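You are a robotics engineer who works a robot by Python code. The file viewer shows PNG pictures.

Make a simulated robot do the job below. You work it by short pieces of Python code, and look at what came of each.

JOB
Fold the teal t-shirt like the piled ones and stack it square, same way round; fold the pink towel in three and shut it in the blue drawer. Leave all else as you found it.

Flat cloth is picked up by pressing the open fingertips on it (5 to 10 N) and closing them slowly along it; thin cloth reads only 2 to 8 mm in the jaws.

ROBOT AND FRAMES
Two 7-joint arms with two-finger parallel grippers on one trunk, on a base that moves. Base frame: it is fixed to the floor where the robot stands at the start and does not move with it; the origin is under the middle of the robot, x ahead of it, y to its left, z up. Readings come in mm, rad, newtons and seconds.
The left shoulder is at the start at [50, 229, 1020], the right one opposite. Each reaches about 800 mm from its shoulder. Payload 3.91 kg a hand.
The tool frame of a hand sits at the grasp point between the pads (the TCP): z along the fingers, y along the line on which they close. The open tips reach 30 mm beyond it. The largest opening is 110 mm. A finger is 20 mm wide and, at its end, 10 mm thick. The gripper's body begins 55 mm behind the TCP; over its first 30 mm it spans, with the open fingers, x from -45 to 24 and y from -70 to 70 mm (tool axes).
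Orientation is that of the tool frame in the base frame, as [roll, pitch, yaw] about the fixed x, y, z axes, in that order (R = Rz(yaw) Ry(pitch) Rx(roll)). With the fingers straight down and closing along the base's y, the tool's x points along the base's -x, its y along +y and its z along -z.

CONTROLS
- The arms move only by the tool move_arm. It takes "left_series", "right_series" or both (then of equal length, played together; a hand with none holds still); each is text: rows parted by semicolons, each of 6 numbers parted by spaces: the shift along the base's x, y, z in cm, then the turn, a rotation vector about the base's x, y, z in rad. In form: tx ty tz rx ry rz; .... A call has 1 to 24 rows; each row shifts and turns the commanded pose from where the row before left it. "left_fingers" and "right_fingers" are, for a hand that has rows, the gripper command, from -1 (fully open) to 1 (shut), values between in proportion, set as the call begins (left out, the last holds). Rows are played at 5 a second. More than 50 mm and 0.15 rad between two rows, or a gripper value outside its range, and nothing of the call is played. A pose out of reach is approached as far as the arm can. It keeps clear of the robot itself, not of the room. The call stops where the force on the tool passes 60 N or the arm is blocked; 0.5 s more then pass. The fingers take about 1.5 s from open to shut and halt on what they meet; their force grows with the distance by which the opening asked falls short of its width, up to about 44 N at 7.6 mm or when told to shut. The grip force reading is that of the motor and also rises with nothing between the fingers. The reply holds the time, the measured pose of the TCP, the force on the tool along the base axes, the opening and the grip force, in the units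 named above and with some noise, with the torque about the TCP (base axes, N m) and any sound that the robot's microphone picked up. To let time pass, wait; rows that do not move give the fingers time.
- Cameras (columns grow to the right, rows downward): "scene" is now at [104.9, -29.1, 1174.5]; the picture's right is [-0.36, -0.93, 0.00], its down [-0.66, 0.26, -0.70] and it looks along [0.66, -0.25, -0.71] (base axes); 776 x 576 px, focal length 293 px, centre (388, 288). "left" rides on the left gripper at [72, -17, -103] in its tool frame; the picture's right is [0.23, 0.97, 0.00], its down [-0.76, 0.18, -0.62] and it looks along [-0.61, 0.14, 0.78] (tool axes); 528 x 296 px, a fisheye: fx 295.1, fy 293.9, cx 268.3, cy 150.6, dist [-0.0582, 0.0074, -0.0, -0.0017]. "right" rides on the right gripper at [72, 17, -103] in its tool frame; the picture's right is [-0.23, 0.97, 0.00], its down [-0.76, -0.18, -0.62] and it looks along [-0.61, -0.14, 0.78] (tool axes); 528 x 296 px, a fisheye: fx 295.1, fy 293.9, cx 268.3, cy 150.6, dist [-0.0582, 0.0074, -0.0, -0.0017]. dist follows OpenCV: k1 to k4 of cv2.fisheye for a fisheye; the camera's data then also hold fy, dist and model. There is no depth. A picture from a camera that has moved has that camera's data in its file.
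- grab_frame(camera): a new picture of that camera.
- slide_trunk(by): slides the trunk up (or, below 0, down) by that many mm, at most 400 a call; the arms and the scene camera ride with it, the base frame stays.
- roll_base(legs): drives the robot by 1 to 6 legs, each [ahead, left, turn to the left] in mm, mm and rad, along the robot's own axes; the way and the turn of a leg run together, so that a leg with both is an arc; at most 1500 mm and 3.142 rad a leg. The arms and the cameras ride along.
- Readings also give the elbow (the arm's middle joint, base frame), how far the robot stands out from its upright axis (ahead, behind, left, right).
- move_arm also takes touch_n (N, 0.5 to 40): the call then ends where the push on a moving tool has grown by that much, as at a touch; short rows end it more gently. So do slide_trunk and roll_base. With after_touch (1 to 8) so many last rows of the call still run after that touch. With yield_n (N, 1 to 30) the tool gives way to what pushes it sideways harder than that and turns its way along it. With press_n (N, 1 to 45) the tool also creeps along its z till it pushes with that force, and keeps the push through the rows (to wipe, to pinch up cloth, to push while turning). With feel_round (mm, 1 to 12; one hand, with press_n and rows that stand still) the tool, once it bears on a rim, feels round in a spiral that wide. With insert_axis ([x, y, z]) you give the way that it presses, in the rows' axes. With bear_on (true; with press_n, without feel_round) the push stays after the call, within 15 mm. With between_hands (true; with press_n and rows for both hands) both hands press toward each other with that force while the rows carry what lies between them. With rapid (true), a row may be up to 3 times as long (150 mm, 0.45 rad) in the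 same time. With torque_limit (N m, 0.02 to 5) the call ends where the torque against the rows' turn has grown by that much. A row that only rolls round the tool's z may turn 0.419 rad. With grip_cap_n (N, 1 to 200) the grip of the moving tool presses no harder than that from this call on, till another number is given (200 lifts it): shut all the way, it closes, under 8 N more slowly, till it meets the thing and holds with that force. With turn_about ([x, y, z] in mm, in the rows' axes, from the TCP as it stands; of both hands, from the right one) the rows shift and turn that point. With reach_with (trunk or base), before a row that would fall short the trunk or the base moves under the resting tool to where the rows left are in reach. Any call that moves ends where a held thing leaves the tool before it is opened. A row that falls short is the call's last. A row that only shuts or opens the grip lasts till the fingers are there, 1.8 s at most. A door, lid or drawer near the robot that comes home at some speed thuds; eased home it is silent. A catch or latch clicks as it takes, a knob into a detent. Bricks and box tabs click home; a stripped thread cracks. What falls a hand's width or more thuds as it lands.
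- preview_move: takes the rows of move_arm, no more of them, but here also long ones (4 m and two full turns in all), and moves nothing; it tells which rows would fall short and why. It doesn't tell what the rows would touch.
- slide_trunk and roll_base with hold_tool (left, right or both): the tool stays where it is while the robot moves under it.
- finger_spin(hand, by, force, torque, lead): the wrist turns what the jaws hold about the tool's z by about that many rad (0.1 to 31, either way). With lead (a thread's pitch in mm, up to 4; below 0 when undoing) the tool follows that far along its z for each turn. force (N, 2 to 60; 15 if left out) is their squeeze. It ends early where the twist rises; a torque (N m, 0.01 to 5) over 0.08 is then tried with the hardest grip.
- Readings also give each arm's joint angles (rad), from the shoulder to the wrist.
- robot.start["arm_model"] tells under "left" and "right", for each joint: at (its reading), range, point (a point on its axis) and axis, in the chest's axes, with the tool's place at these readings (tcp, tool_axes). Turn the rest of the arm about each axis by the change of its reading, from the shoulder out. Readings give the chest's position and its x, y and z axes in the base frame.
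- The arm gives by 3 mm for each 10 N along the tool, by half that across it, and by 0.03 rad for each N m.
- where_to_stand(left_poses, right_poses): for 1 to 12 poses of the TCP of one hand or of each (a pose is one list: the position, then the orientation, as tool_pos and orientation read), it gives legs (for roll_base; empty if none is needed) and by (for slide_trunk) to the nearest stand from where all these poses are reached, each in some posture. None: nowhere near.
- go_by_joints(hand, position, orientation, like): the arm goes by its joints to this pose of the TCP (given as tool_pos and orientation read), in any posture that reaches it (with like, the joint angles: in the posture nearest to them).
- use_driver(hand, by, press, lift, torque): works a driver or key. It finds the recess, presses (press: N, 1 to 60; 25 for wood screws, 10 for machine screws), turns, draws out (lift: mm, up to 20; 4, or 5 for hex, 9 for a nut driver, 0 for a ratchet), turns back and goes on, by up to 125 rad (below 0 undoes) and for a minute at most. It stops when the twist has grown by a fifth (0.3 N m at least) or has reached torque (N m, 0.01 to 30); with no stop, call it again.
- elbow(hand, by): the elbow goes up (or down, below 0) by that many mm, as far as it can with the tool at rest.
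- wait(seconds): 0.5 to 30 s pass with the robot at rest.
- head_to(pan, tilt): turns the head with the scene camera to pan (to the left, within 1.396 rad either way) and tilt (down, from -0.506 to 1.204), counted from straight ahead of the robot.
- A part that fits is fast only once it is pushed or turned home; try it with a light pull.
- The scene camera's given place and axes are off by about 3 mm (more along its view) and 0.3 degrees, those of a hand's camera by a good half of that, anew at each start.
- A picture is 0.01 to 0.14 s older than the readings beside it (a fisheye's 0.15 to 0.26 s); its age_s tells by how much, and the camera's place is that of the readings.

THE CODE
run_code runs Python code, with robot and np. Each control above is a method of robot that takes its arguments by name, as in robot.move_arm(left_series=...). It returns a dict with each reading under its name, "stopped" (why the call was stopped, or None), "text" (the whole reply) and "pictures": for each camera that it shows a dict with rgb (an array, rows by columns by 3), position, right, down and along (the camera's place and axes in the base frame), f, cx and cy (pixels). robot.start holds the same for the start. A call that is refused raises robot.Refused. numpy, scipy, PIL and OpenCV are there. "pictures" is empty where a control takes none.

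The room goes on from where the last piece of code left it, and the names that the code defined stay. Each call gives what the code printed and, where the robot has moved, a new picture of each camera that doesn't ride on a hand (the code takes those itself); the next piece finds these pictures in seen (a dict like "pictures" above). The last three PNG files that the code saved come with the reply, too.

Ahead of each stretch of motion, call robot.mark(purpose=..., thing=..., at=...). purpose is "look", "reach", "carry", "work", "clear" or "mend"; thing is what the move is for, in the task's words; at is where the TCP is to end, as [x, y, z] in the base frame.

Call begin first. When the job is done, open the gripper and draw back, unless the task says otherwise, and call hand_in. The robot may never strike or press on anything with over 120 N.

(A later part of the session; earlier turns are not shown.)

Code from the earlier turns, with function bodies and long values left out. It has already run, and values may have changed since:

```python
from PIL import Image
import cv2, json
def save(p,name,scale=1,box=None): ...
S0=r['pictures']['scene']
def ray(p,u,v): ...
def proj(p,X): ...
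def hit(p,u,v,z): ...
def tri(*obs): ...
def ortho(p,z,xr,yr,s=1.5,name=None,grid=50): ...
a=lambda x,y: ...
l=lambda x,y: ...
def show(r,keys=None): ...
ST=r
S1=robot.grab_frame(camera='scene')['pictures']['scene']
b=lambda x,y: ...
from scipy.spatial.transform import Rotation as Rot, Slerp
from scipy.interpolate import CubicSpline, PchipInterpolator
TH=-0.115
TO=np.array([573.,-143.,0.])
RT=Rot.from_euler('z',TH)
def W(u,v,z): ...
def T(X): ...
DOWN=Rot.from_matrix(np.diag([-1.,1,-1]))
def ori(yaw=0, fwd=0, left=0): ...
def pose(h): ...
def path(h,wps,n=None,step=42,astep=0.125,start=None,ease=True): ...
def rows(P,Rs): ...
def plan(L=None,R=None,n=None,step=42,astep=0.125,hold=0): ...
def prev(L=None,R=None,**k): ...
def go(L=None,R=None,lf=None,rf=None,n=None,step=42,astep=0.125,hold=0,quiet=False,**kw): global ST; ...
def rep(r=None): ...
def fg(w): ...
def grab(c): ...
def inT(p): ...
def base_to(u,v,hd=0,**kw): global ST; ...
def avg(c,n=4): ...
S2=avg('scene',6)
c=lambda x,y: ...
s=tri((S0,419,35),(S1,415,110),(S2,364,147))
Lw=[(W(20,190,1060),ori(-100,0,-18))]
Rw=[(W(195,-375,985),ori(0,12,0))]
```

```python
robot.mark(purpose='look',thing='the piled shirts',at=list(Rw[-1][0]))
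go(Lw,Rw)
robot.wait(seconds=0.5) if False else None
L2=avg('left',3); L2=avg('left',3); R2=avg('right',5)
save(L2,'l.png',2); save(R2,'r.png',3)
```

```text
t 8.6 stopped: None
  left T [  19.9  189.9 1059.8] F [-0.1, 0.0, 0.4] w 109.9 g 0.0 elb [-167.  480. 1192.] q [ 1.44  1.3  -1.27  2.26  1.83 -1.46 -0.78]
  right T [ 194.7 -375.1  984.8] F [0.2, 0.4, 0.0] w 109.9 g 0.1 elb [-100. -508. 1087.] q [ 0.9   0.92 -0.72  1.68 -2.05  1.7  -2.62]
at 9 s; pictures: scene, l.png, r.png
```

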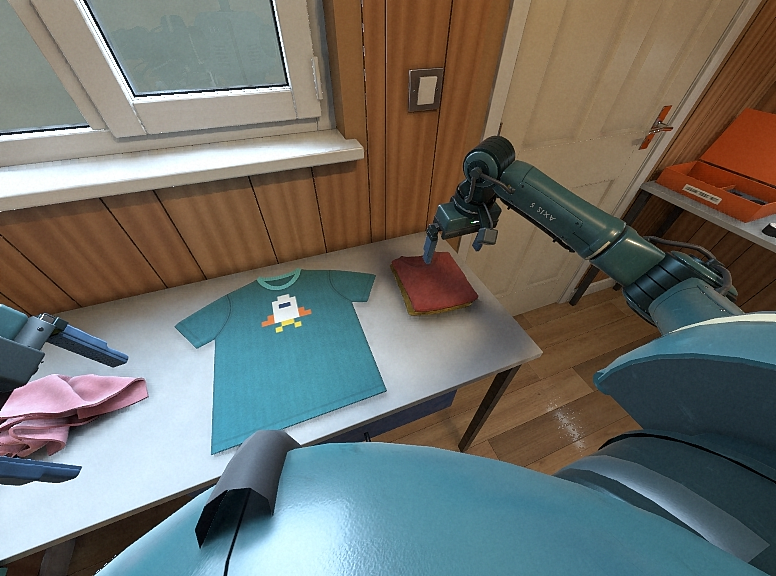

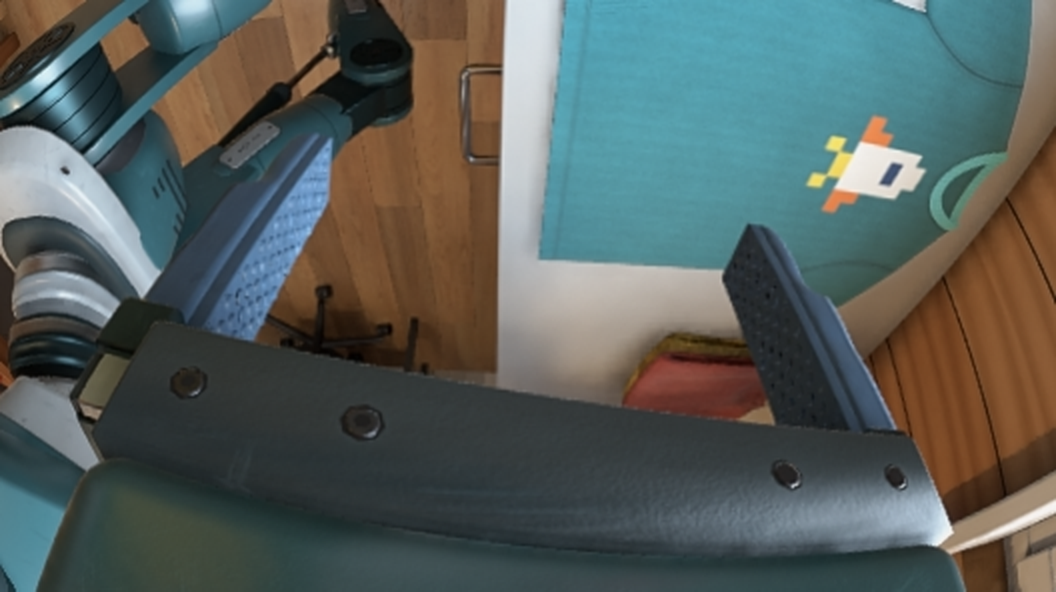

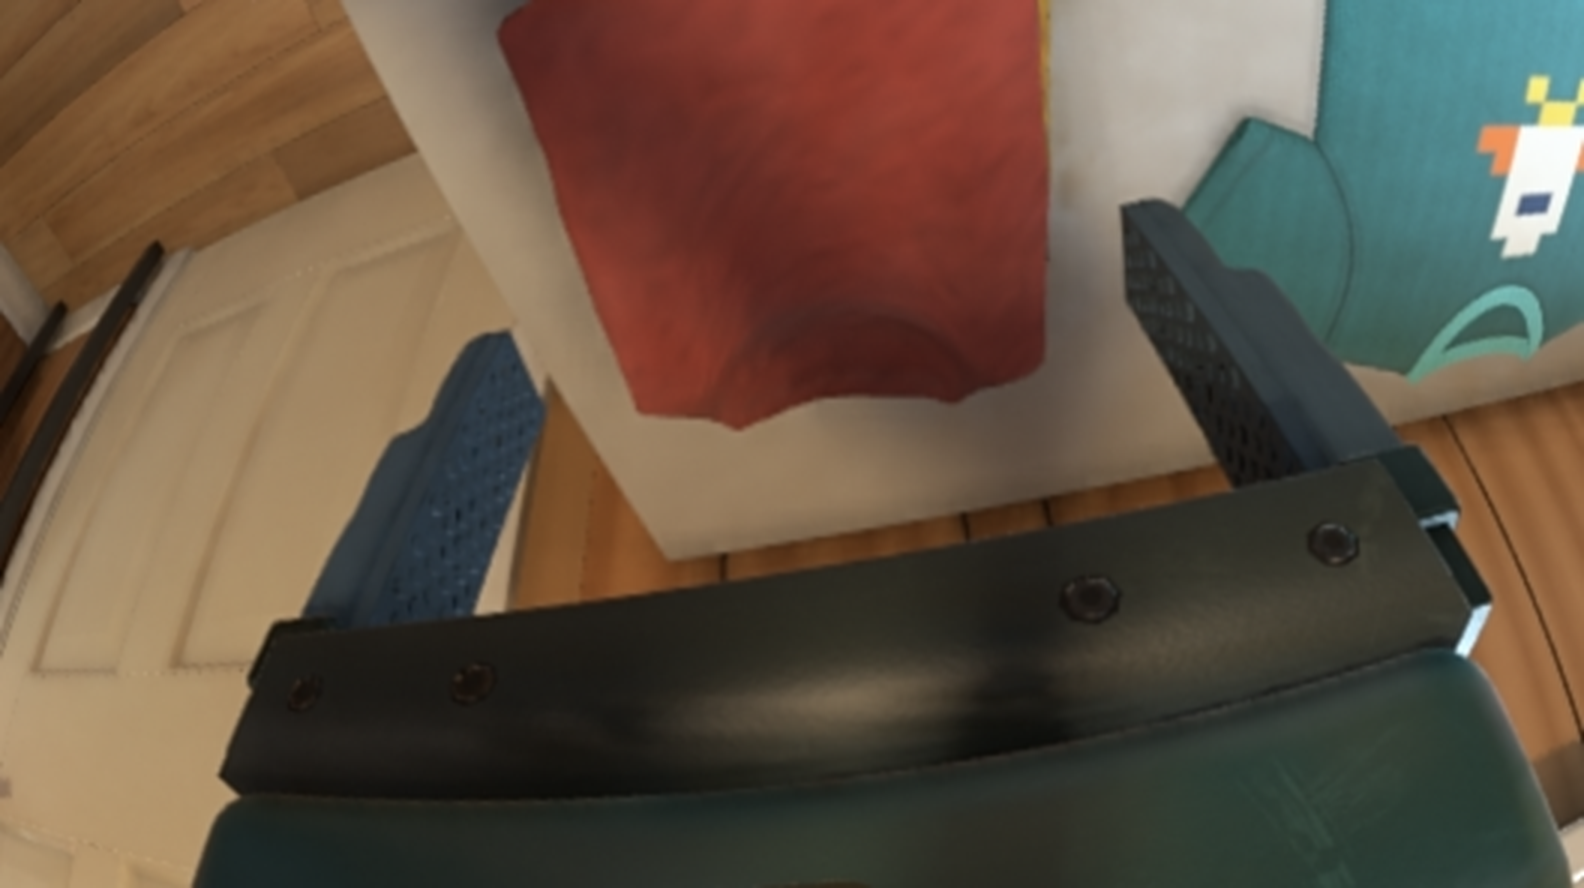

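```python
R2=avg('right',12)
im=ortho(inT(R2),805,(180,460),(-520,-260),3.5,None,0)
g=im[...,0].astype(np.float32); g=cv2.GaussianBlur(g,(0,0),1.5); hp=g-cv2.GaussianBlur(g,(0,0),20)
e=np.clip(128+hp*12,0,255).astype(np.uint8)
Image.fromarray(np.hstack([im,np.dstack([e]*3)])).save('o.png')
p=inT(L2)
for nm,q in [('knee front',(412,70)),('knee front2',(405,112)),('handle',(460,110)),('hip',(180,170)),('edge',(500,150))]:
    o,d=ray(p,*l(*q)); print(nm,[ (o+d*(v-o[1])/d[1]).round() for v in (60,0,-45,-100)])
# pile corners
r3=lambda x,y:(x/3-.33,y/3-.33)
for nm,A,B in [('far R',(553,137),(637,411)),('peak R',(425,123),(739,430)),('peak L',(175,169),(955,404)),('far L',(97,208),(1044,368))]:
    print(nm,tri((inT(S2),*c(*A)),(inT(R2),*r3(*B))))
print('table far R',tri((inT(S2),436,229),(inT(R2),*r3(669,561))))
print('sleeve low',tri((inT(S2),367,303),(inT(R2),*r3(1248,117))))
print('hem R',tri((inT(S2),386,390),(inT(L2),*l(539,259))))
save(L2,'l.png',4,(0,0,280,220))
```

```text
knee front [array([-65.,  60., 790.]), array([-85.,   0., 701.]), array([-101.,  -45.,  635.]), array([-120., -100.,  553.])]
knee front2 [array([-61.,  60., 840.]), array([-80.,   0., 764.]), array([-95., -45., 707.]), array([-113., -100.,  637.])]
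handle [array([-25.,  60., 838.]), array([-36.,   0., 761.]), array([-43., -45., 703.]), array([ -53., -100.,  633.])]
hip [array([-210.,   60.,  889.]), array([-269.,    0.,  825.]), array([-312.,  -45.,  777.]), array([-366., -100.,  719.])]
edge [array([  3.,  60., 876.]), array([ -1.,   0., 809.]), array([ -3., -45., 759.]), array([  -6., -100.,  697.])]
far R (array([ 354.5, -476.5,  819.1]), [1.5, 1.5])
peak R (array([ 385.2, -440.6,  812.8]), [1.6, 1.6])
peak L (array([ 397.4, -345.1,  809.5]), [1.4, 1.4])
far L (array([ 374.7, -305.8,  819.6]), [2.1, 2.1])
table far R (array([ 518.2, -523.6,  783.3]), [0.8, 0.8])
sleeve low (array([ 286.2, -201.2,  778.4]), [0.5, 0.5])
hem R (array([  38.4, -162.1,  786.5]), [2.0, 2.0])
at 9 s; pictures: o.png, l.png
```

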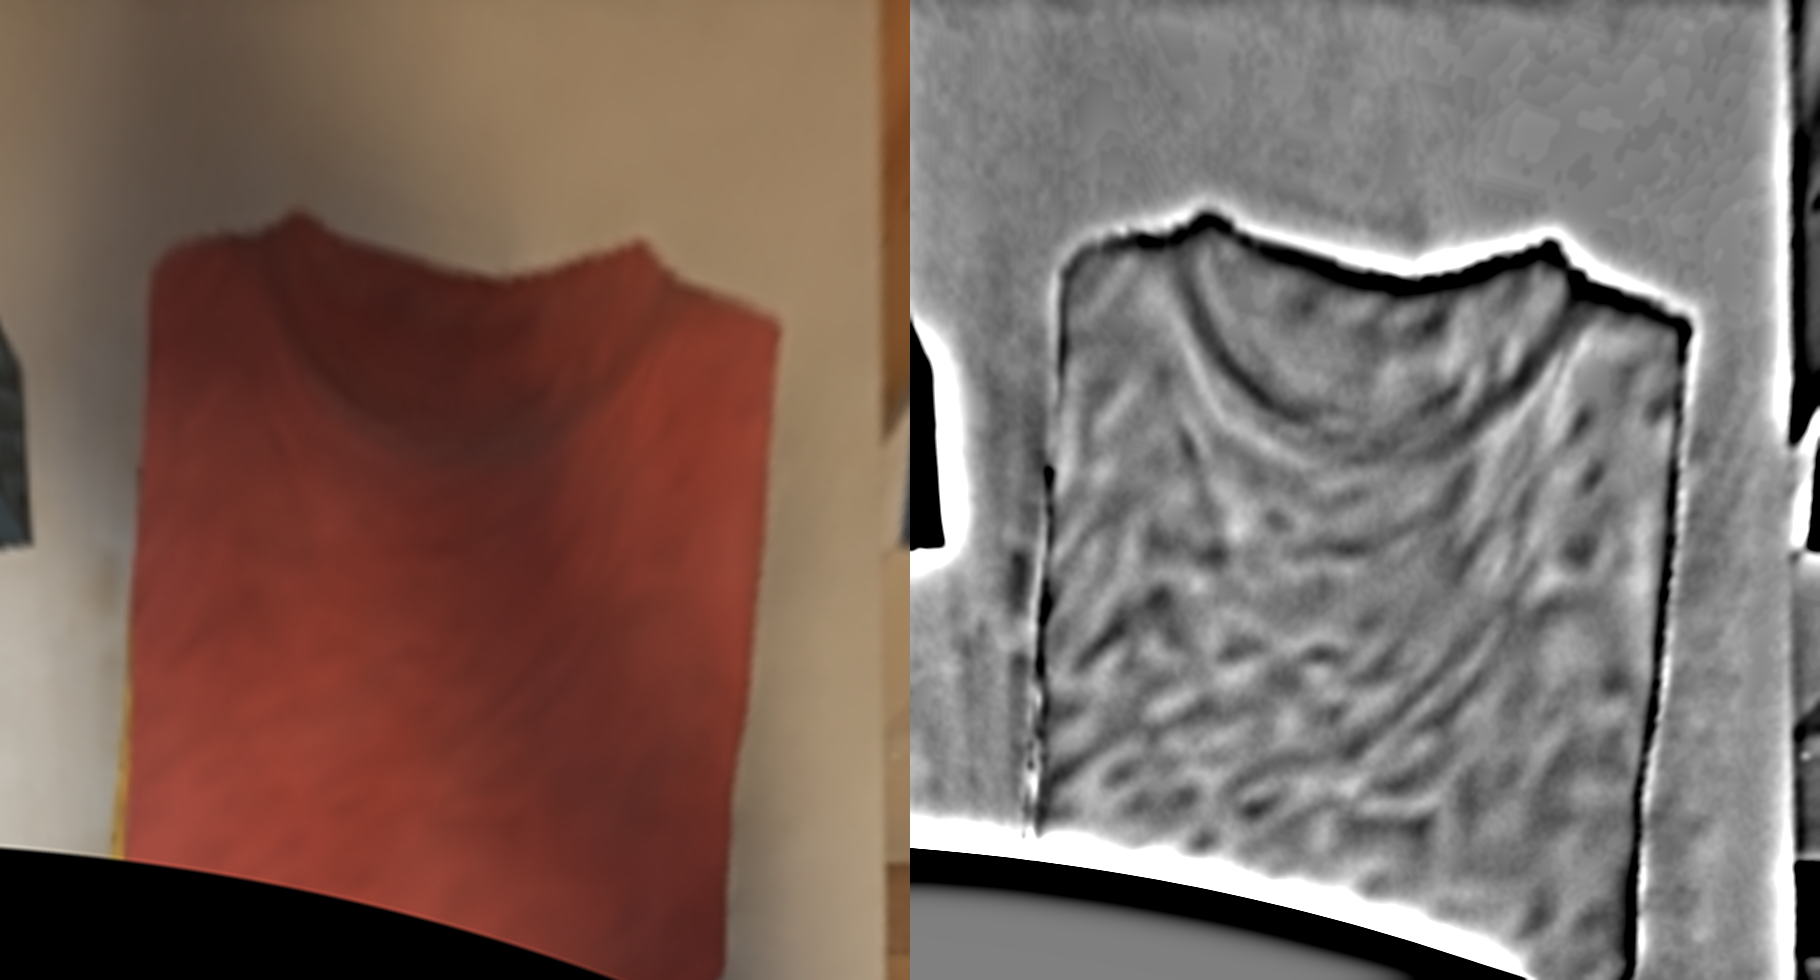

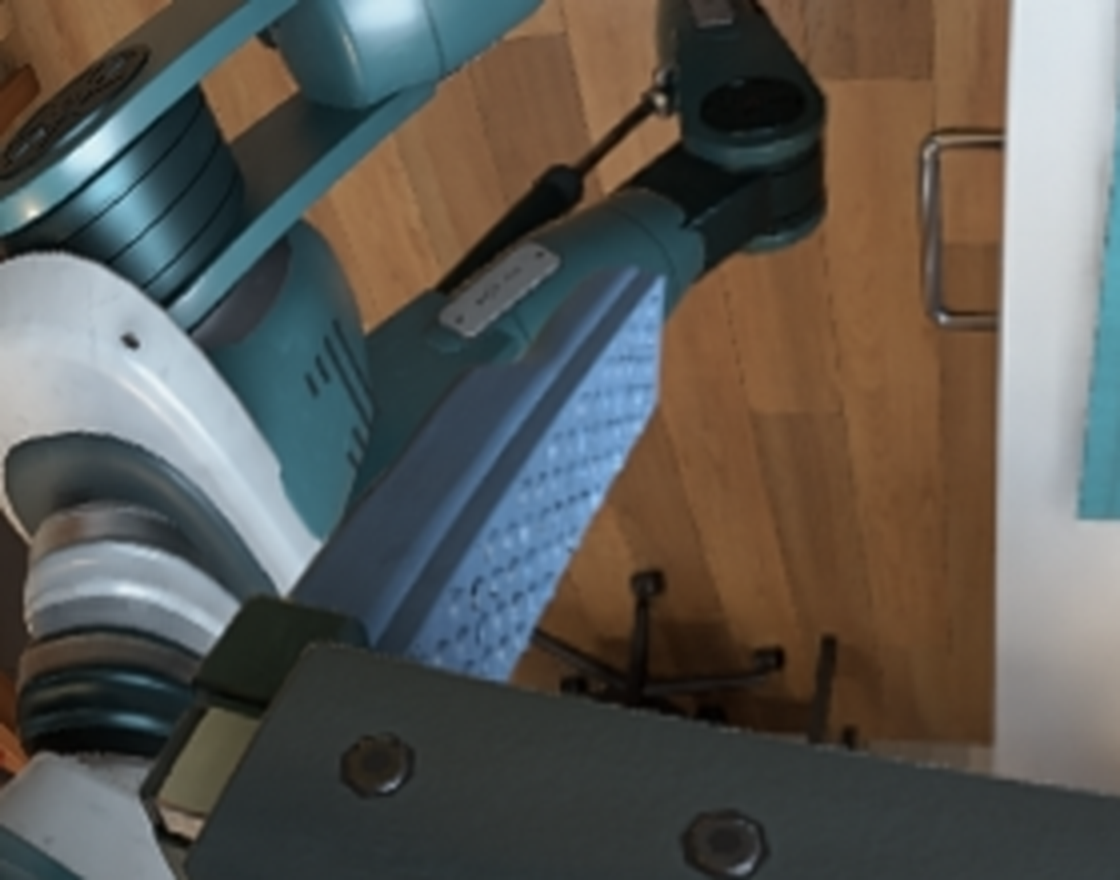

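```python
def ori2(yaw,tilt):
    # yaw about z, tips leaned by tilt (deg) about the closing axis, toward the yaw direction (away from the camera)
    return RT*Rot.from_euler('z',np.radians(yaw))*Rot.from_euler('y',-np.radians(tilt))*DOWN
Lw=[(W(5,70,1000),ori2(-90,8))]; Rw=[(W(260,-290,950),ori2(-18,20))]
prev(Lw,Rw)
robot.mark(purpose='reach',thing='teal t-shirt',at=list(W(385,-225,812)))
go(Lw,Rw,lf=fg(48),rf=fg(48))
avg('left',1); L3=avg('left',3); R3=avg('right',3); save(L3,'l.png',2); save(R3,'r.png',2)
```

```text
rows 4 every row is in reach
t 9.9 stopped: None
  left T [   5.1   69.2 1000.4] F [-0.2, 0.0, 0.2] w 48.2 g 0.0 elb [ -37.  392. 1168.] q [ 1.42  0.78 -1.46  2.28  1.52 -1.51 -0.08]
  right T [ 259.9 -289.5  950.1] F [0.1, 0.8, 0.0] w 47.9 g 0.1 elb [ -44. -433. 1057.] q [ 0.95  0.6  -0.84  1.52 -2.4   1.64 -2.22]
at 10 s; pictures: scene, l.png, r.png
```

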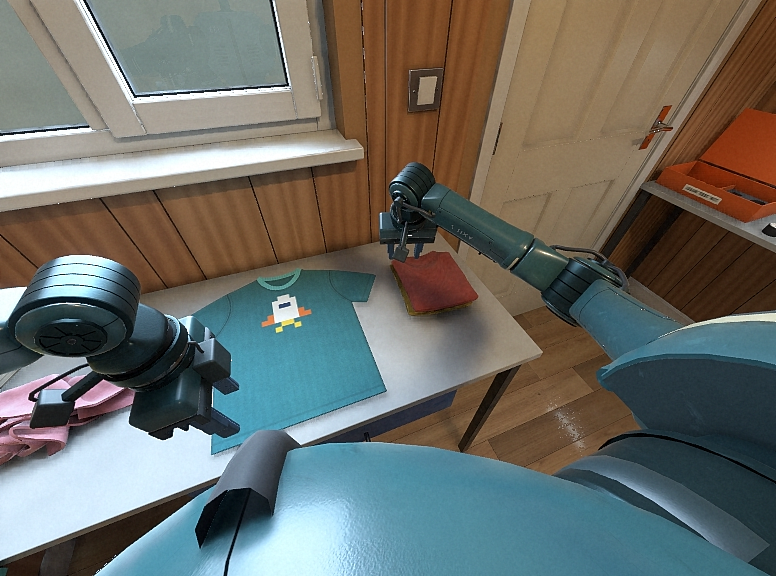

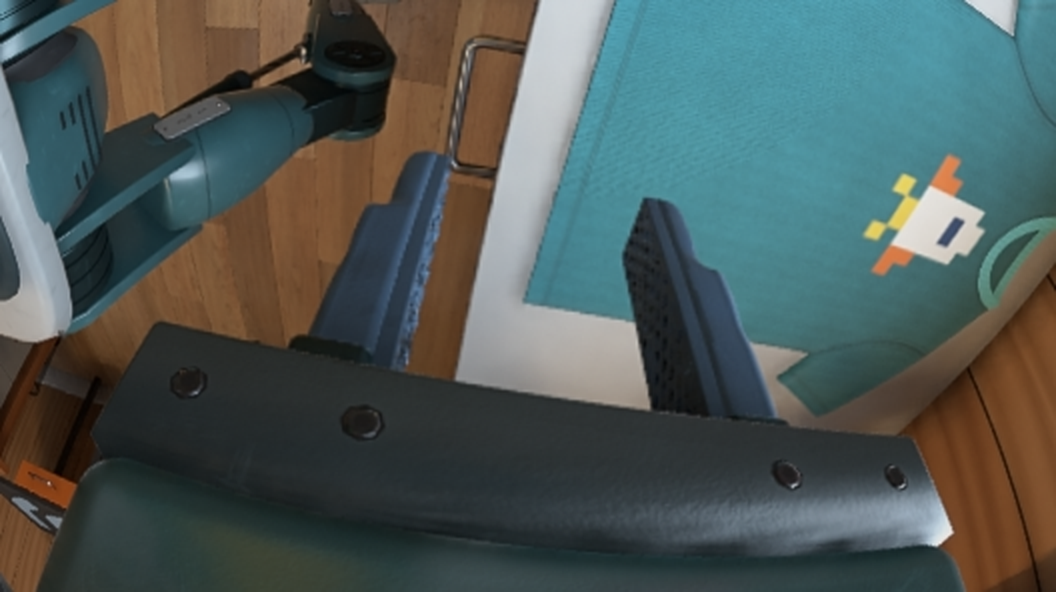

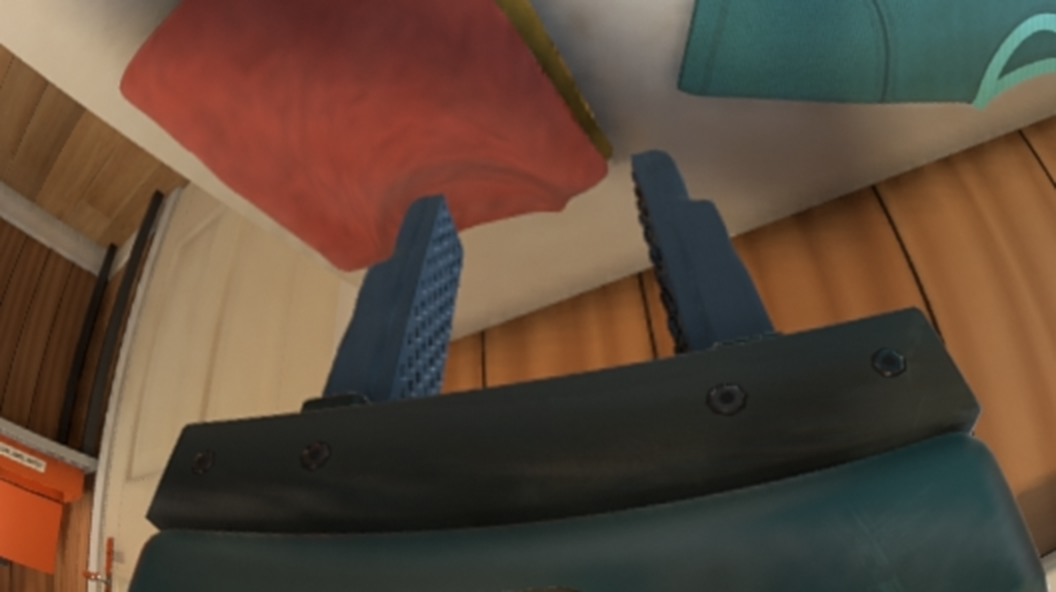

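```python
p2,p3=inT(L2),inT(L3); q2,q3=inT(R2),inT(R3)
print('knee disc',tri((p2,750/4,105/4),(p3,*l(355,55))))
print('plate',tri((p2,500/4,290/4),(p3,*l(192,117))))
print('handle L',tri((p2,*l(465,70)),(p3,*l(472,42))),'handle R',tri((p2,*l(468,160)),(p3,*l(453,165))))
print('hem R',tri((p2,*l(539,259)),(p3,*l(526,302)),(inT(S2),386,390)), hit(p3,*l(526,302),780))
print('sleeve tip',tri((q3,*l(679,91)),(inT(S2),376.5,274.5),(p3,*l(822,416))),hit(q3,*l(679,91),780))
print('pile near R',tri((q3,*l(120,88)),(q2,*r3(498,35))),'far R',tri((q3,*l(345,272)),(q2,*r3(637,411))))
AM=robot.start['arm_model']
def fk(h,q):
    m=AM[h]; Rm=np.eye(3); t=np.zeros(3); pts=[];axs=[]
    for i in range(7):
        ax=np.array(m['axis'][i]);ax=ax/np.linalg.norm(ax); pt=np.array(m['point'][i])
        pts.append(Rm@pt+t); axs.append(Rm@ax)
        Ri=Rot.from_rotvec(ax*(q[i]-m['at'][i])).as_matrix(); t=Rm@(pt-Ri@pt)+t; Rm=Rm@Ri
    return Rm@np.array(m['tcp'])+t,Rm@np.array(m['tool_axes']).T,np.array(pts),np.array(axs)
def ik(h,X,R,base,q0,it=60):
    # base=(u,v,heading,chest z) in table axes
    Rb=Rot.from_euler('z',TH+base[2]); o=W(base[0],base[1],base[3]); Xc=Rb.inv().apply(X-o); Rc=(Rb.inv()*R).as_matrix()
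    q=np.array(q0,float); lo,hi=np.array(AM[h]['range']).T; lo=lo+.04; hi=hi-.04; lo[3]=0.25
    for i in range(it):
        p,Rm,pts,axs=fk(h,q); e=np.r_[(Xc-p)/300,Rot.from_matrix(Rc@Rm.T).as_rotvec()]
        if np.linalg.norm(e)<2e-3: break
        J=np.vstack([np.cross(axs,p-pts).T/300,axs.T]); w=np.ones(7)
        for k in range(2):
            Jw=J*w; dq=w*(Jw.T@np.linalg.solve(Jw@Jw.T+1e-3*np.eye(6),e)); w=np.where(((q+dq>hi)|(q+dq<lo)),0.05,w)
        q=np.clip(q+dq*min(1,0.3/np.abs(dq).max()),lo,hi)
    return q,round(float(np.linalg.norm(e[:3])*300),1),round(float(np.linalg.norm(e[3:])),2),T(Rb.apply(pts[3])+o).round(),T(Rb.apply(pts[5])+o).round()
def sim(h,wps,base,q0=None,start=None):
    q=q0 if q0 is not None else ST[h+'_joint angles']; st=start or pose(h)
    for w in wps:
        n=max(2,int(path(h,[w],None,start=st))+1); P,Rs=path(h,[w],n,start=st); worst=(0,0)
        for i in range(1,n+1):
            q,e,ea,el,wr=ik(h,P[i],Rs[i],base,q); worst=max(worst,(e,ea))
        print(h,T(w[0]).round(),'err',worst,'q',q.round(2),'elb',el,'wr',wr); st=w
    return q
B=(-265,-30,0,1200)
sim('right',[(W(385,-220,812),ori2(-27,27)),(W(300,-150,1000),ori2(-45,27)),(W(150,-130,1270),ori(-95,35,25)),(W(10,-140,1230),ori(-117,20,35)),(W(250,-140,1030),ori(-117,25,10)),(W(450,-140,930),ori(-117,45,0)),(W(300,-140,930),ori(-117,10,0)),(W(215,-140,825),ori(-117,0,0))],B)
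sim('left',[(W(62,-145,812),ori2(-45,15)),(W(40,-60,940),ori2(-62,15)),(W(40,170,1200),ori(-115,10,-25)),(W(10,200,1160),ori(-135,20,-25)),(W(250,200,960),ori(-135,25,-10)),(W(400,200,870),ori(-135,35,0)),(W(300,200,825),ori(-135,0,0))],B)
```

```text
knee disc (array([-201.8, -157.4,  419.7]), [0.5, 0.5])
plate (array([-312.8, -139.3,  641.3]), [0.5, 0.5])
handle L (array([-37.9,  -3.5, 696.7]), [0.4, 0.4]) handle R (array([ -35.3, -103.7,  710.4]), [1.8, 1.8])
hem R (array([  39.6, -162.3,  786. ]), [3.0, 1.9, 1.2]) [  42.48557154 -168.41764278  780.        ]
sleeve tip (array([ 380. , -257.2,  780. ]), [3.5, 3.3, 4.1]) [ 375.96622865 -255.50791348  780.        ]
pile near R (array([ 179.9, -463.6,  810.3]), [0.9, 0.9]) far R (array([ 366.7, -482.6,  807. ]), [1.6, 1.6])
right [ 385. -220.  812.] err (0.1, 0.0) q [ 0.94  0.21 -0.98  0.85 -2.71  1.2  -2.08] elb [  40. -308. 1029.] wr [ 308. -181.  981.]
right [ 300. -150. 1000.] err (0.4, 0.0) q [ 1.23  0.29 -1.17  1.44 -2.43  1.89 -1.46] elb [  72. -331. 1106.] wr [ 239.  -89. 1169.]
right [ 150. -130. 1270.] err (0, 0) q [ 1.41  0.47 -0.55  2.1  -1.84  1.96 -0.17] elb [  65. -391. 1173.] wr [  45. -205. 1409.]
right [  10. -140. 1230.] err (0, 0) q [ 1.31  0.57 -0.32  2.47 -1.34  1.91  0.67] elb [  45. -421. 1149.] wr [ -51. -247. 1375.]
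right [ 250. -140. 1030.] err (0, 0) q [ 1.02  0.52 -0.87  1.87 -2.25  1.68 -0.11] elb [  27. -401. 1067.] wr [ 170. -172. 1199.]
right [ 450. -140.  930.] err (0.1, 0.0) q [ 1.09  0.2  -1.06  0.95 -2.7   0.98 -0.32] elb [  62. -302. 1067.] wr [ 316. -140. 1064.]
right [ 300. -140.  930.] err (0, 0) q [ 1.04  0.32 -0.98  1.34 -2.29  1.68 -0.32] elb [  50. -339. 1058.] wr [ 267. -140. 1117.]
right [ 215. -140.  825.] err (0, 0) q [ 0.81  0.37 -1.03  1.45 -2.29  1.65 -0.25] elb [   6. -356. 1005.] wr [ 215. -140. 1015.]
left [  62. -145.  812.] err (0.2, 0.0) q [ 1.01  0.03 -1.71  1.65  0.78 -1.33  0.94] elb [  46.  188. 1032.] wr [  27. -110.  996.]
left [ 40. -60. 940.] err (0, 0) q [ 1.24  0.32 -1.56  2.15  1.08 -1.47  0.73] elb [  69.  279. 1102.] wr [  17.  -17. 1124.]
left [  40.  170. 1200.] err (0, 0) q [ 1.62  1.24 -0.91  2.3   2.1  -1.59 -0.8 ] elb [ -99.  487. 1218.] wr [   8.  250. 1369.]
left [  10.  200. 1160.] err (21.4, 0.04) q [ 1.47  1.6  -0.84  2.47  2.05 -1.37 -1.35] elb [-208.  509. 1213.] wr [ -39.  291. 1331.]
left [250. 200. 960.] err (13.5, 0.03) q [ 1.12  0.98 -1.24  1.88  1.1  -1.19 -1.46] elb [ -42.  445. 1124.] wr [ 170.  232. 1129.]
left [400. 200. 870.] err (0, 0) q [ 1.11  0.55 -1.33  1.14  0.82 -0.91 -1.61] elb [  33.  344. 1083.] wr [ 291.  200. 1026.]
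left [300. 200. 825.] err (0, 0) q [ 1.11  0.51 -1.34  1.05  1.23 -1.37 -1.82] elb [  38.  333. 1080.] wr [ 300.  200. 1015.]
at 10 s; pictures: none, as the robot has not moved
```

```python
robot.mark(purpose='reach',thing='teal t-shirt',at=list(W(378,-220,812)))
base_to(-272,-35)
def back(X,R,d): return X-R.apply([0,0,d])
GR=(W(377,-219,812),ori2(-27,27)); GL=(W(71,-135,812),ori2(-45,15))
Lw=[(W(55,-60,905),ori2(-58,13)),(back(*GL,22),GL[1])]; Rw=[(W(345,-225,885),ori2(-24,25)),(back(*GR,22),GR[1])]
r=prev(Lw,Rw)
if 'every row' in r['text']:
    go(Lw,Rw,lf=fg(44),rf=fg(44),step=32)
    avg('left',1); L4=avg('left',2); R4=avg('right',2); save(L4,'l.png',2); save(R4,'r.png',2)
```

```text
base [-269.2  -33.4    0. ] 0.001 [610.0, 300.0, 490.0, 470.0]
t 11.3 stopped: None
  left T [  52.4   77.9 1000.6] F [-0.2, 0.0, 0.1] w 48.2 g 0.1 elb [  11.  401. 1168.] q [ 1.42  0.78 -1.46  2.28  1.52 -1.51 -0.09]
  right T [ 305.5 -282.3  950.5] F [0.3, 0.8, 0.0] w 47.9 g 0.0 elb [   2. -425. 1057.] q [ 0.95  0.6  -0.84  1.52 -2.4   1.64 -2.22]
rows 7 every row is in reach
t 13.5 stopped: None
  left T [  67.1 -131.   832.9] F [-0.1, 0.2, 0.3] w 44.2 g 0.0 elb [  49.  203. 1046.] q [ 1.06  0.08 -1.68  1.72  0.84 -1.35  0.93]
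  right T [ 368.6 -214.4  831.7] F [0.3, 0.8, -0.2] w 43.6 g 0.0 elb [  41. -334. 1050.] q [ 1.02  0.3  -1.19  0.98 -2.55  1.24 -1.95]
at 13 s; pictures: scene, l.png, r.png
```

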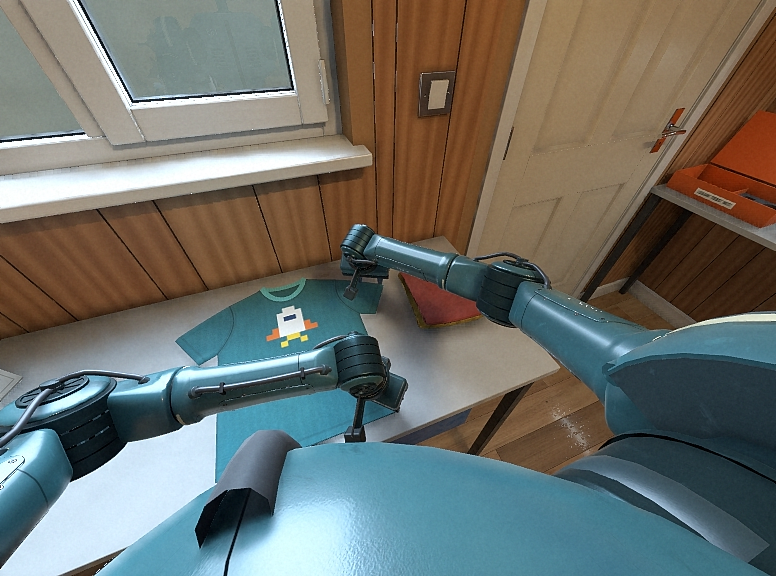

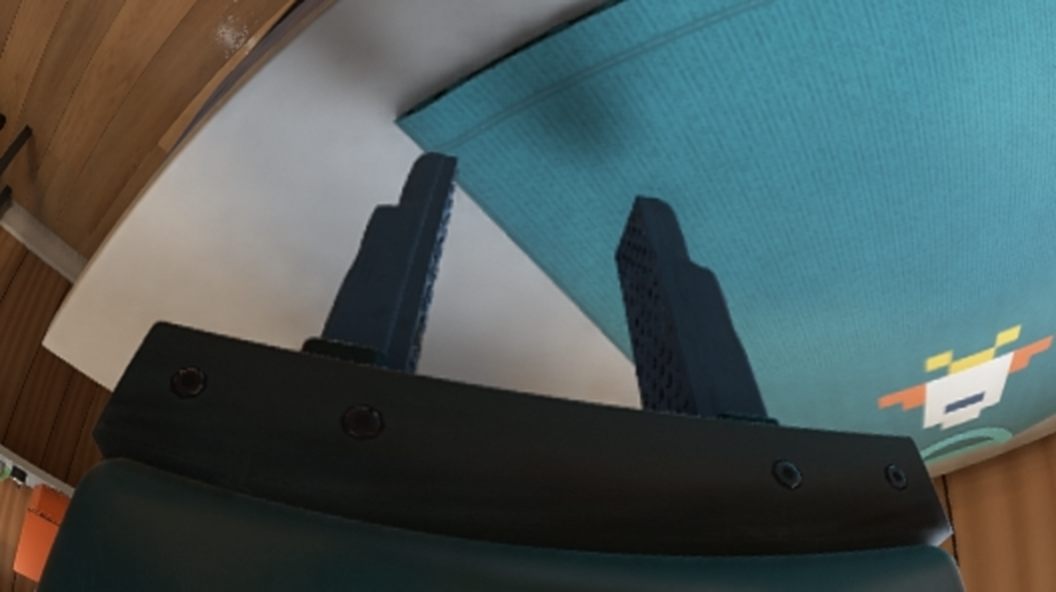

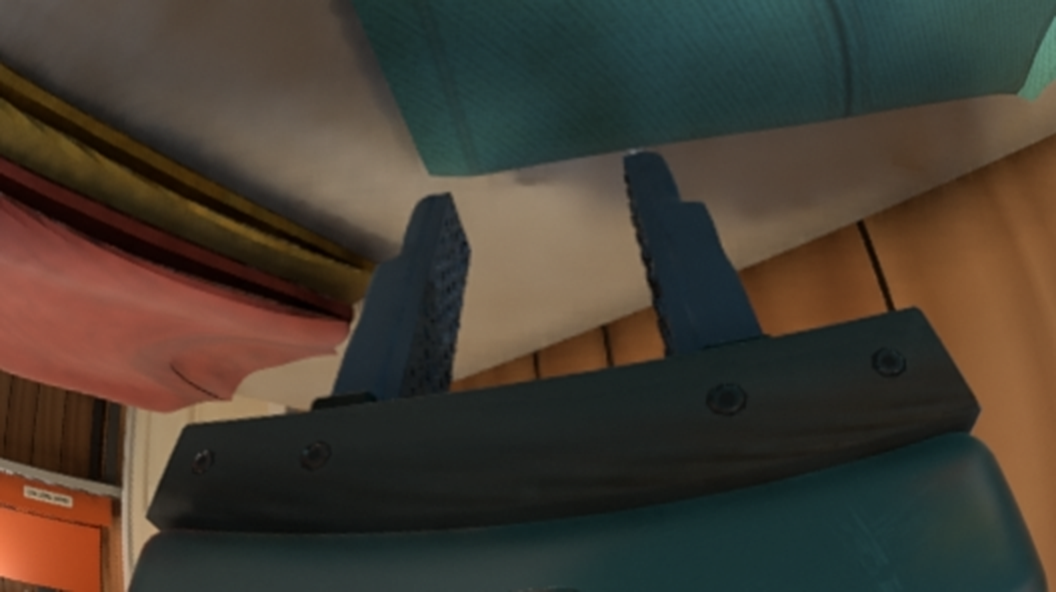

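```python
for z in (776,780,784):
    print(z,'hem',hit(inT(L4),*l(395,122),z).round(1),'sleeve',hit(inT(R4),*l(431,176),z).round(1),hit(inT(R4),*l(850,114),z).round(1))
print(tri((inT(L4),*l(395,122)),(p3,*l(526,302)),(p2,*l(539,259))))
print(tri((inT(R4),*l(431,176)),(q3,*l(679,91))))
def tips(p,G,w,name,sc=2,im=None):
    im=cv2.resize(p['rgb'],None,fx=sc,fy=sc,interpolation=cv2.INTER_CUBIC) if im is None else im
    for s in (1,-1):
        Q=np.array([G[0]+G[1].apply([x,s*y,30]) for x,y in ((-10,w/2),(10,w/2),(10,w/2+10),(-10,w/2+10))])
        cv2.polylines(im,[((proj(p,Q)+.5)*sc).astype(np.int32)],True,(255,255,0),1)
    if name: Image.fromarray(im).save(name)
    return im
tips(L4,pose('left'),44,'l.png',im=tips(L4,GL,44,None)); tips(R4,pose('right'),44,'r.png',im=tips(R4,GR,44,None));
```

```text
776 hem [  43.6 -170.2  776. ] sleeve [ 377.  -256.4  776. ] [ 444.8 -135.1  776. ]
780 hem [  41.9 -167.5  780. ] sleeve [ 373.5 -252.7  780. ] [ 439.  -135.6  780. ]
784 hem [  40.3 -164.7  784. ] sleeve [ 370.1 -249.   784. ] [ 433.2 -136.1  784. ]
(array([  39.2, -162.5,  785.8]), [0.8, 2.3, 2.6])
(array([ 377. , -255.6,  777.4]), [0.9, 0.9])
at 13 s; pictures: l.png, r.png
```

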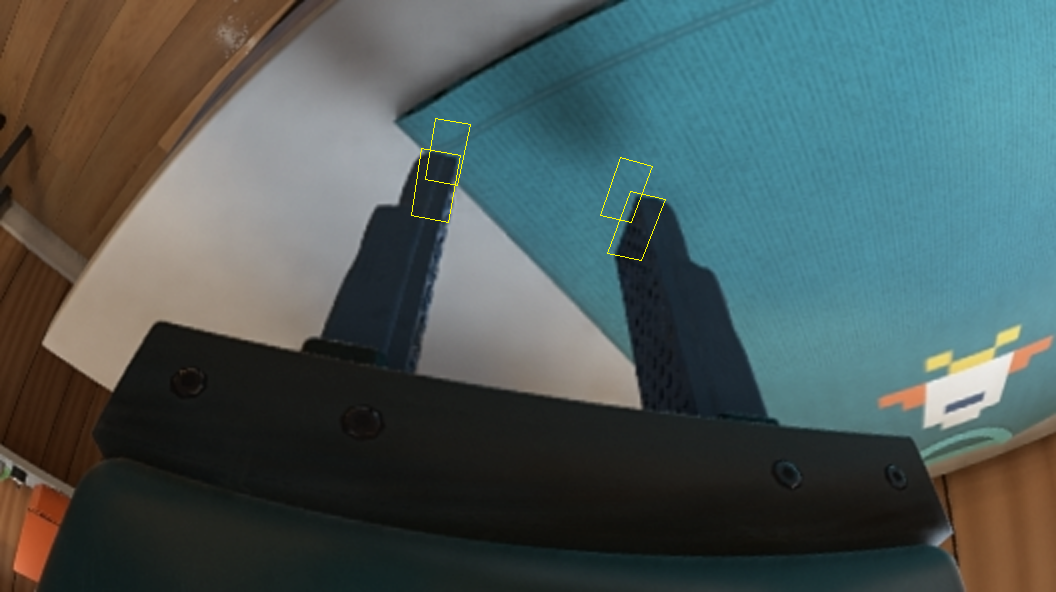

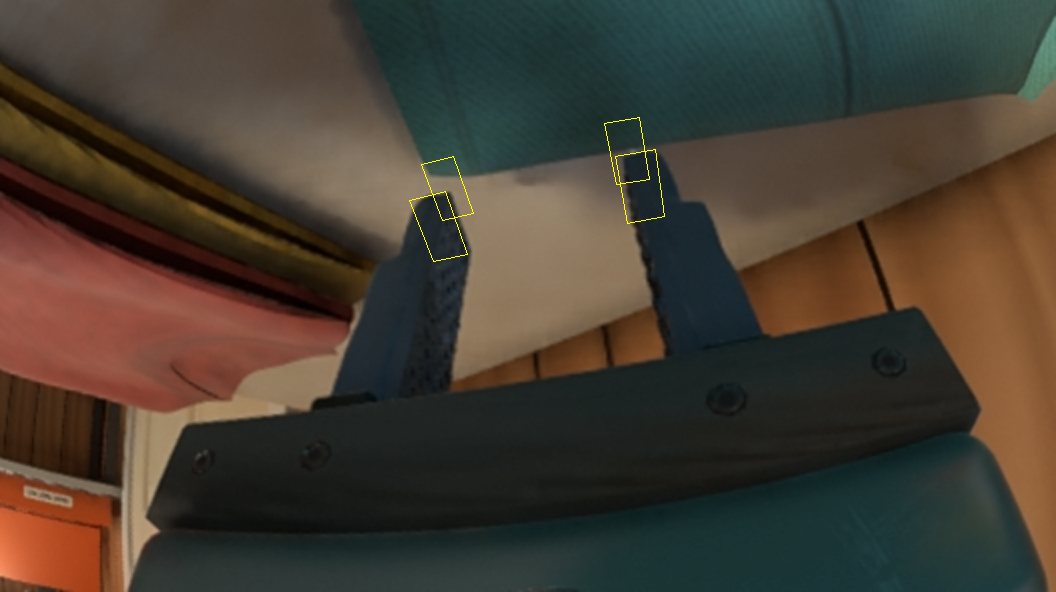

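```python
GR=(W(370,-213,811),ori2(-27,27)); GL=(W(72,-133,812),ori2(-45,15))
go([(back(*GL,8),GL[1])],[(back(*GR,8),GR[1])],n=2)
Z='0 0 0 0 0 0'
def still(n): return '; '.join([Z]*n)
def mv(**k):
    global ST
    ST=robot.move_arm(**k); rep(ST); return ST
r=mv(left_series=still(6),right_series=still(6),press_n=7)
print(r['text'])
```

```text
t 14.3 stopped: None
  left T [  71.  -131.8  819.8] F [-0.2, 0.1, 0.3] w 44.2 g 0.1 elb [  46.  201. 1041.] q [ 1.04  0.08 -1.7   1.68  0.81 -1.32  0.91]
  right T [ 367.3 -211.4  817.5] F [0.3, 0.9, -0.3] w 43.6 g 0.1 elb [  40. -328. 1045.] q [ 1.01  0.28 -1.21  0.95 -2.57  1.21 -1.93]
t 15.7 stopped: None
  left T [  72.4 -133.9  811.9] F [-0.4, 1.4, 6.4] w 44.2 g 0.1 elb [  44.  198. 1037.] q [ 1.03  0.07 -1.7   1.65  0.8  -1.3   0.9 ]
  right T [ 371.7 -213.2  808.9] F [-1.1, 1.1, 5.7] w 43.6 g 0.1 elb [  41. -320. 1044.] q [ 1.01  0.25 -1.21  0.88 -2.57  1.17 -1.96]
time: 15.7
left_tool_pos: [629.6, -284.3, 811.9]
left_orientation: [3.136, 0.267, 2.234]
left_ft_force: [-0.4, 1.4, 6.4]
left_mean force: [-0.15, 0.43, 1.89]
left_ft_torque: [-0.02, 0.08, -0.02]
left_grip_width: 44.2
left_grasp_force: 0.1
left_joint angles: [1.028, 0.072, -1.703, 1.653, 0.803, -1.297, 0.899]
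left_elbow: [639.9, 49.0, 1037.1]
right_tool_pos: [917.8, -397.4, 808.9]
right_orientation: [-3.138, 0.48, 2.559]
right_ft_force: [-1.1, 1.1, 5.7]
right_mean force: [-0.06, 0.94, 1.44]
right_ft_torque: [-0.1, 0.05, -0.05]
right_grip_width: 43.6
right_grasp_force: 0.1
right_joint angles: [1.011, 0.251, -1.21, 0.883, -2.567, 1.169, -1.955]
right_elbow: [577.0, -466.0, 1043.9]
left joints allow a turn about the tool's z of: [4.363, -2.618]
right joints allow a turn about the tool's z of: [5.061, -1.222]
trunk travel left (down, up): [-420.0, 83.0]
robot x, y, heading: [302.0, -145.3, -0.114]
stands out: [680.0, 300.0, 300.0, 360.0]
chest position: [299.6, -143.6, 1200.2]
chest axes: [[0.9933, -0.1156, 0.0011], [0.1156, 0.9933, -0.0004], [-0.001, 0.0005, 1.0]]
head pan, tilt: [-0.367, 0.792]
at 16 s; pictures: scene
```

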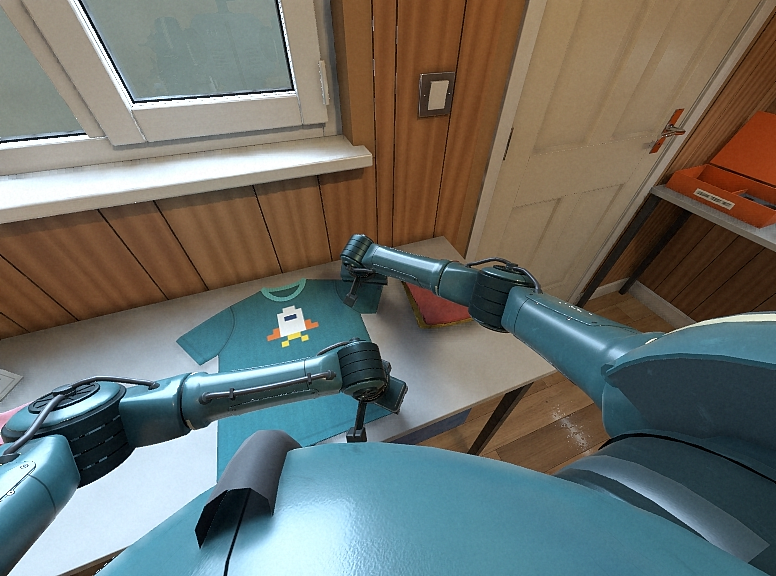

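```python
r=mv(left_series=still(8),right_series=still(8),left_fingers=1,right_fingers=1,press_n=7)
def hands(sc=2):
    global LL,RR
    grab('left'); LL=avg('left',2); RR=avg('right',2)
    Image.fromarray(np.hstack([cv2.resize(x['rgb'],None,fx=sc*.9,fy=sc*.9,interpolation=cv2.INTER_CUBIC) for x in (LL,RR)])).save('h.png')
hands()
```

```text
t 22.3 stopped: None
  left T [  73.  -134.1  811.7] F [0.1, -0.2, 7.8] w 3.6 g 44.3 elb [  44.  199. 1036.] q [ 1.02  0.07 -1.7   1.65  0.8  -1.29  0.89]
  right T [ 372.7 -213.6  809. ] F [-0.6, 1.4, 7.7] w 4.6 g 13.2 elb [  41. -320. 1045.] q [ 1.01  0.25 -1.21  0.88 -2.56  1.16 -1.95]
at 22 s; pictures: scene, h.png
```

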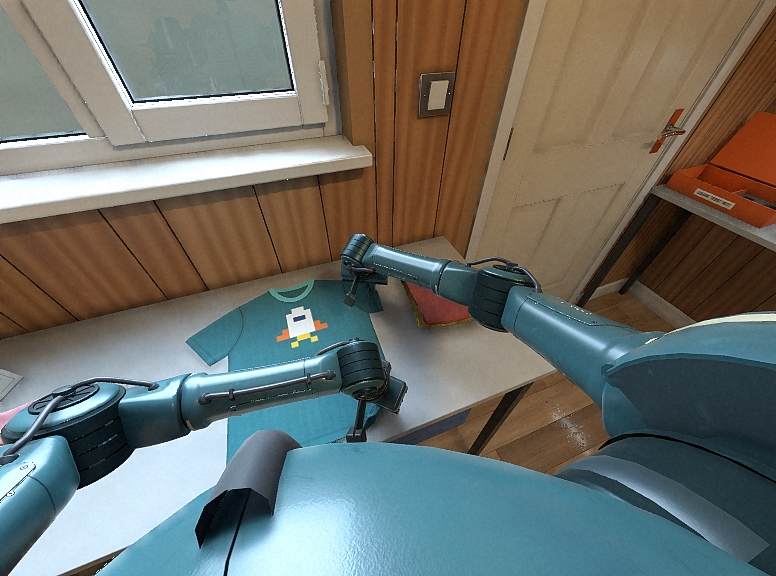

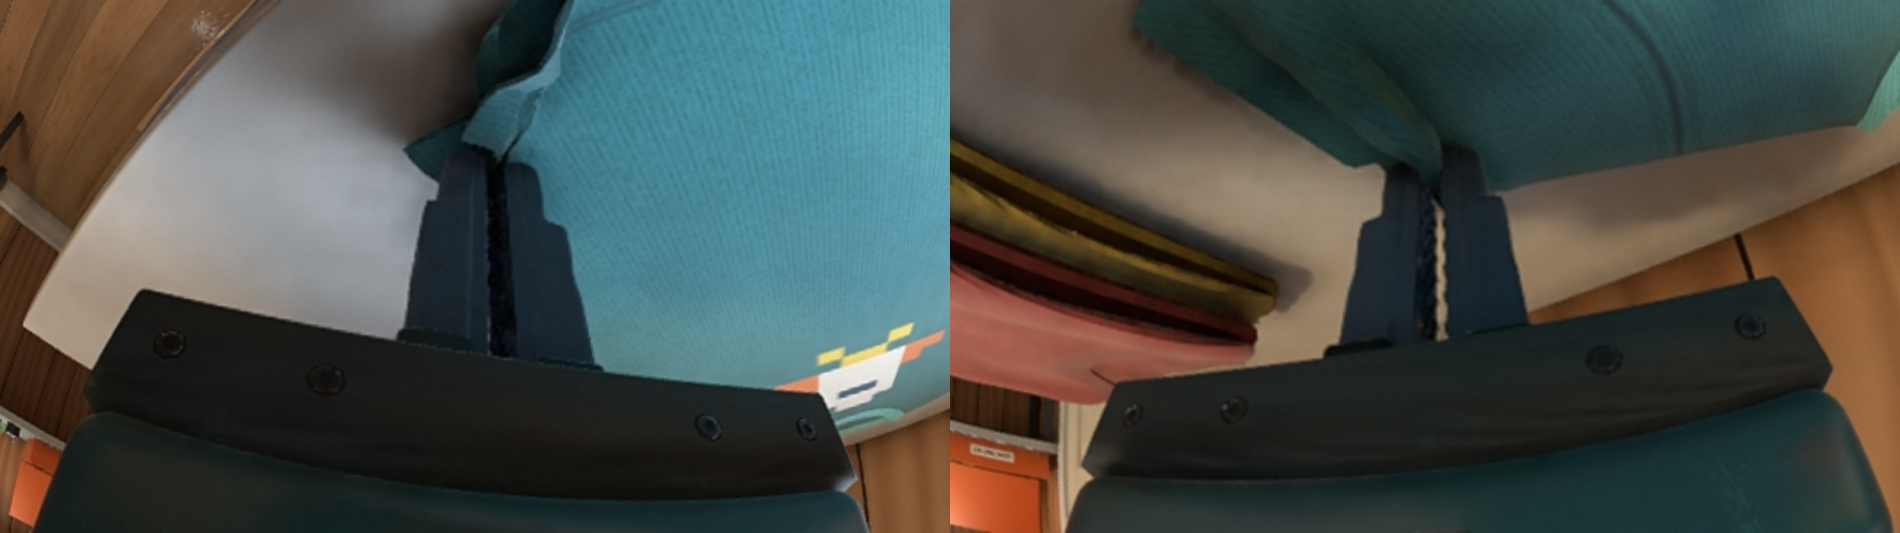

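```python
def plan2(L,R,step=40,astep=0.12,starts=None):
    hs={'left':L,'right':R}; D={}
    for h,w in hs.items():
        p0,r0=(starts or {}).get(h) or pose(h); P=np.array([p0]+[x[0] for x in w]); Rs=Rot.concatenate([r0]+[x[1] for x in w])
        D[h]=(P,Rs,np.maximum(np.linalg.norm(np.diff(P,axis=0),axis=1)/step,(Rs[1:]*Rs[:-1].inv()).magnitude()/astep))
    s=np.r_[0,np.cumsum(np.maximum(np.maximum(D['left'][2],D['right'][2]),1e-3))]; n=max(1,int(np.ceil(s[-1])))
    while True:
        t=np.linspace(0,1,n+1); t=np.clip((0.75*t+0.25*(3*t**2-2*t**3))*s[-1],0,s[-1])
        pr={h:(PchipInterpolator(s,D[h][0])(t),Slerp(s,D[h][1])(t)) for h in hs}
        if all(np.linalg.norm(np.diff(P,axis=0),axis=1).max()<49.5 and (Rs[1:]*Rs[:-1].inv()).magnitude().max()<0.148 for P,Rs in pr.values()): return pr
        n+=1
def go2(L,R,step=40,astep=0.12,dry=False,hold=0,lf=None,rf=None,**kw):
    global ST
    pr=plan2(L,R,step,astep); pl={h+'_series':rows(*pr[h])+[Z]*hold for h in pr}; N=len(pl['left_series'])
    d=np.linalg.norm(pr['left'][0]-pr['right'][0],axis=1); print('rows',N,'span',d.min().round(),d.max().round())
    q=plan2(L,R,step*max(1,N/20),astep*max(1,N/20)) if N<=24 else None
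    idx=np.unique(np.linspace(0,len(pr['left'][0])-1,min(25,len(pr['left'][0]))).round().astype(int))
    t=robot.preview_move(**{h+'_series':'; '.join(rows(pr[h][0][idx],pr[h][1][idx])) for h in pr})['text']
    if dry or 'every row' not in t: print(t); return None
    k=int(np.ceil(N/24)); m=int(np.ceil(N/k))
    for i in range(0,N,m):
        arg={q:'; '.join(v[i:i+m]) for q,v in pl.items()}
        if lf is not None: arg['left_fingers']=lf
        if rf is not None: arg['right_fingers']=rf
        ST=robot.move_arm(**arg,**kw)
        if ST['stopped']: break
    rep(ST); return ST
def pr_(cu,cv,phi,zl,zr,span):
    e=np.array([np.cos(np.radians(phi)),np.sin(np.radians(phi))])*span/2
    return W(cu-e[0],cv-e[1],zl),W(cu+e[0],cv+e[1],zr)
K=[(222,-168,-14,840,850,298,ori2(-45,15),ori2(-27,27)),
   (215,-120,-14,905,965,293,ori2(-52,15),ori2(-34,27)),
   (205,-75,-22,975,1050,290,ori2(-62,15),ori2(-46,27))]
def KW(K):
    return [(pr_(*k[:6])[0],k[6]) for k in K],[(pr_(*k[:6])[1],k[7]) for k in K]
robot.mark(purpose='work',thing='teal t-shirt',at=list(W(30,-135,1265)))
go2(*KW(K),step=28); hands()
```

```text
rows 10 span 295.0 310.0
t 25.0 stopped: None
  left T [ 70.4 -20.1 971.8] F [0.0, 0.0, 0.1] w 3.3 g 43.8 elb [  54.  322. 1127.] q [ 1.3   0.48 -1.47  2.17  1.22 -1.46  0.59]
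  right T [ 339.8 -130.3 1045.5] F [0.0, 0.6, -0.8] w 4.3 g 12.0 elb [  86. -291. 1164.] q [ 1.44  0.16 -1.27  1.12 -2.29  1.81 -1.52]
at 26 s; pictures: scene, h.png
```

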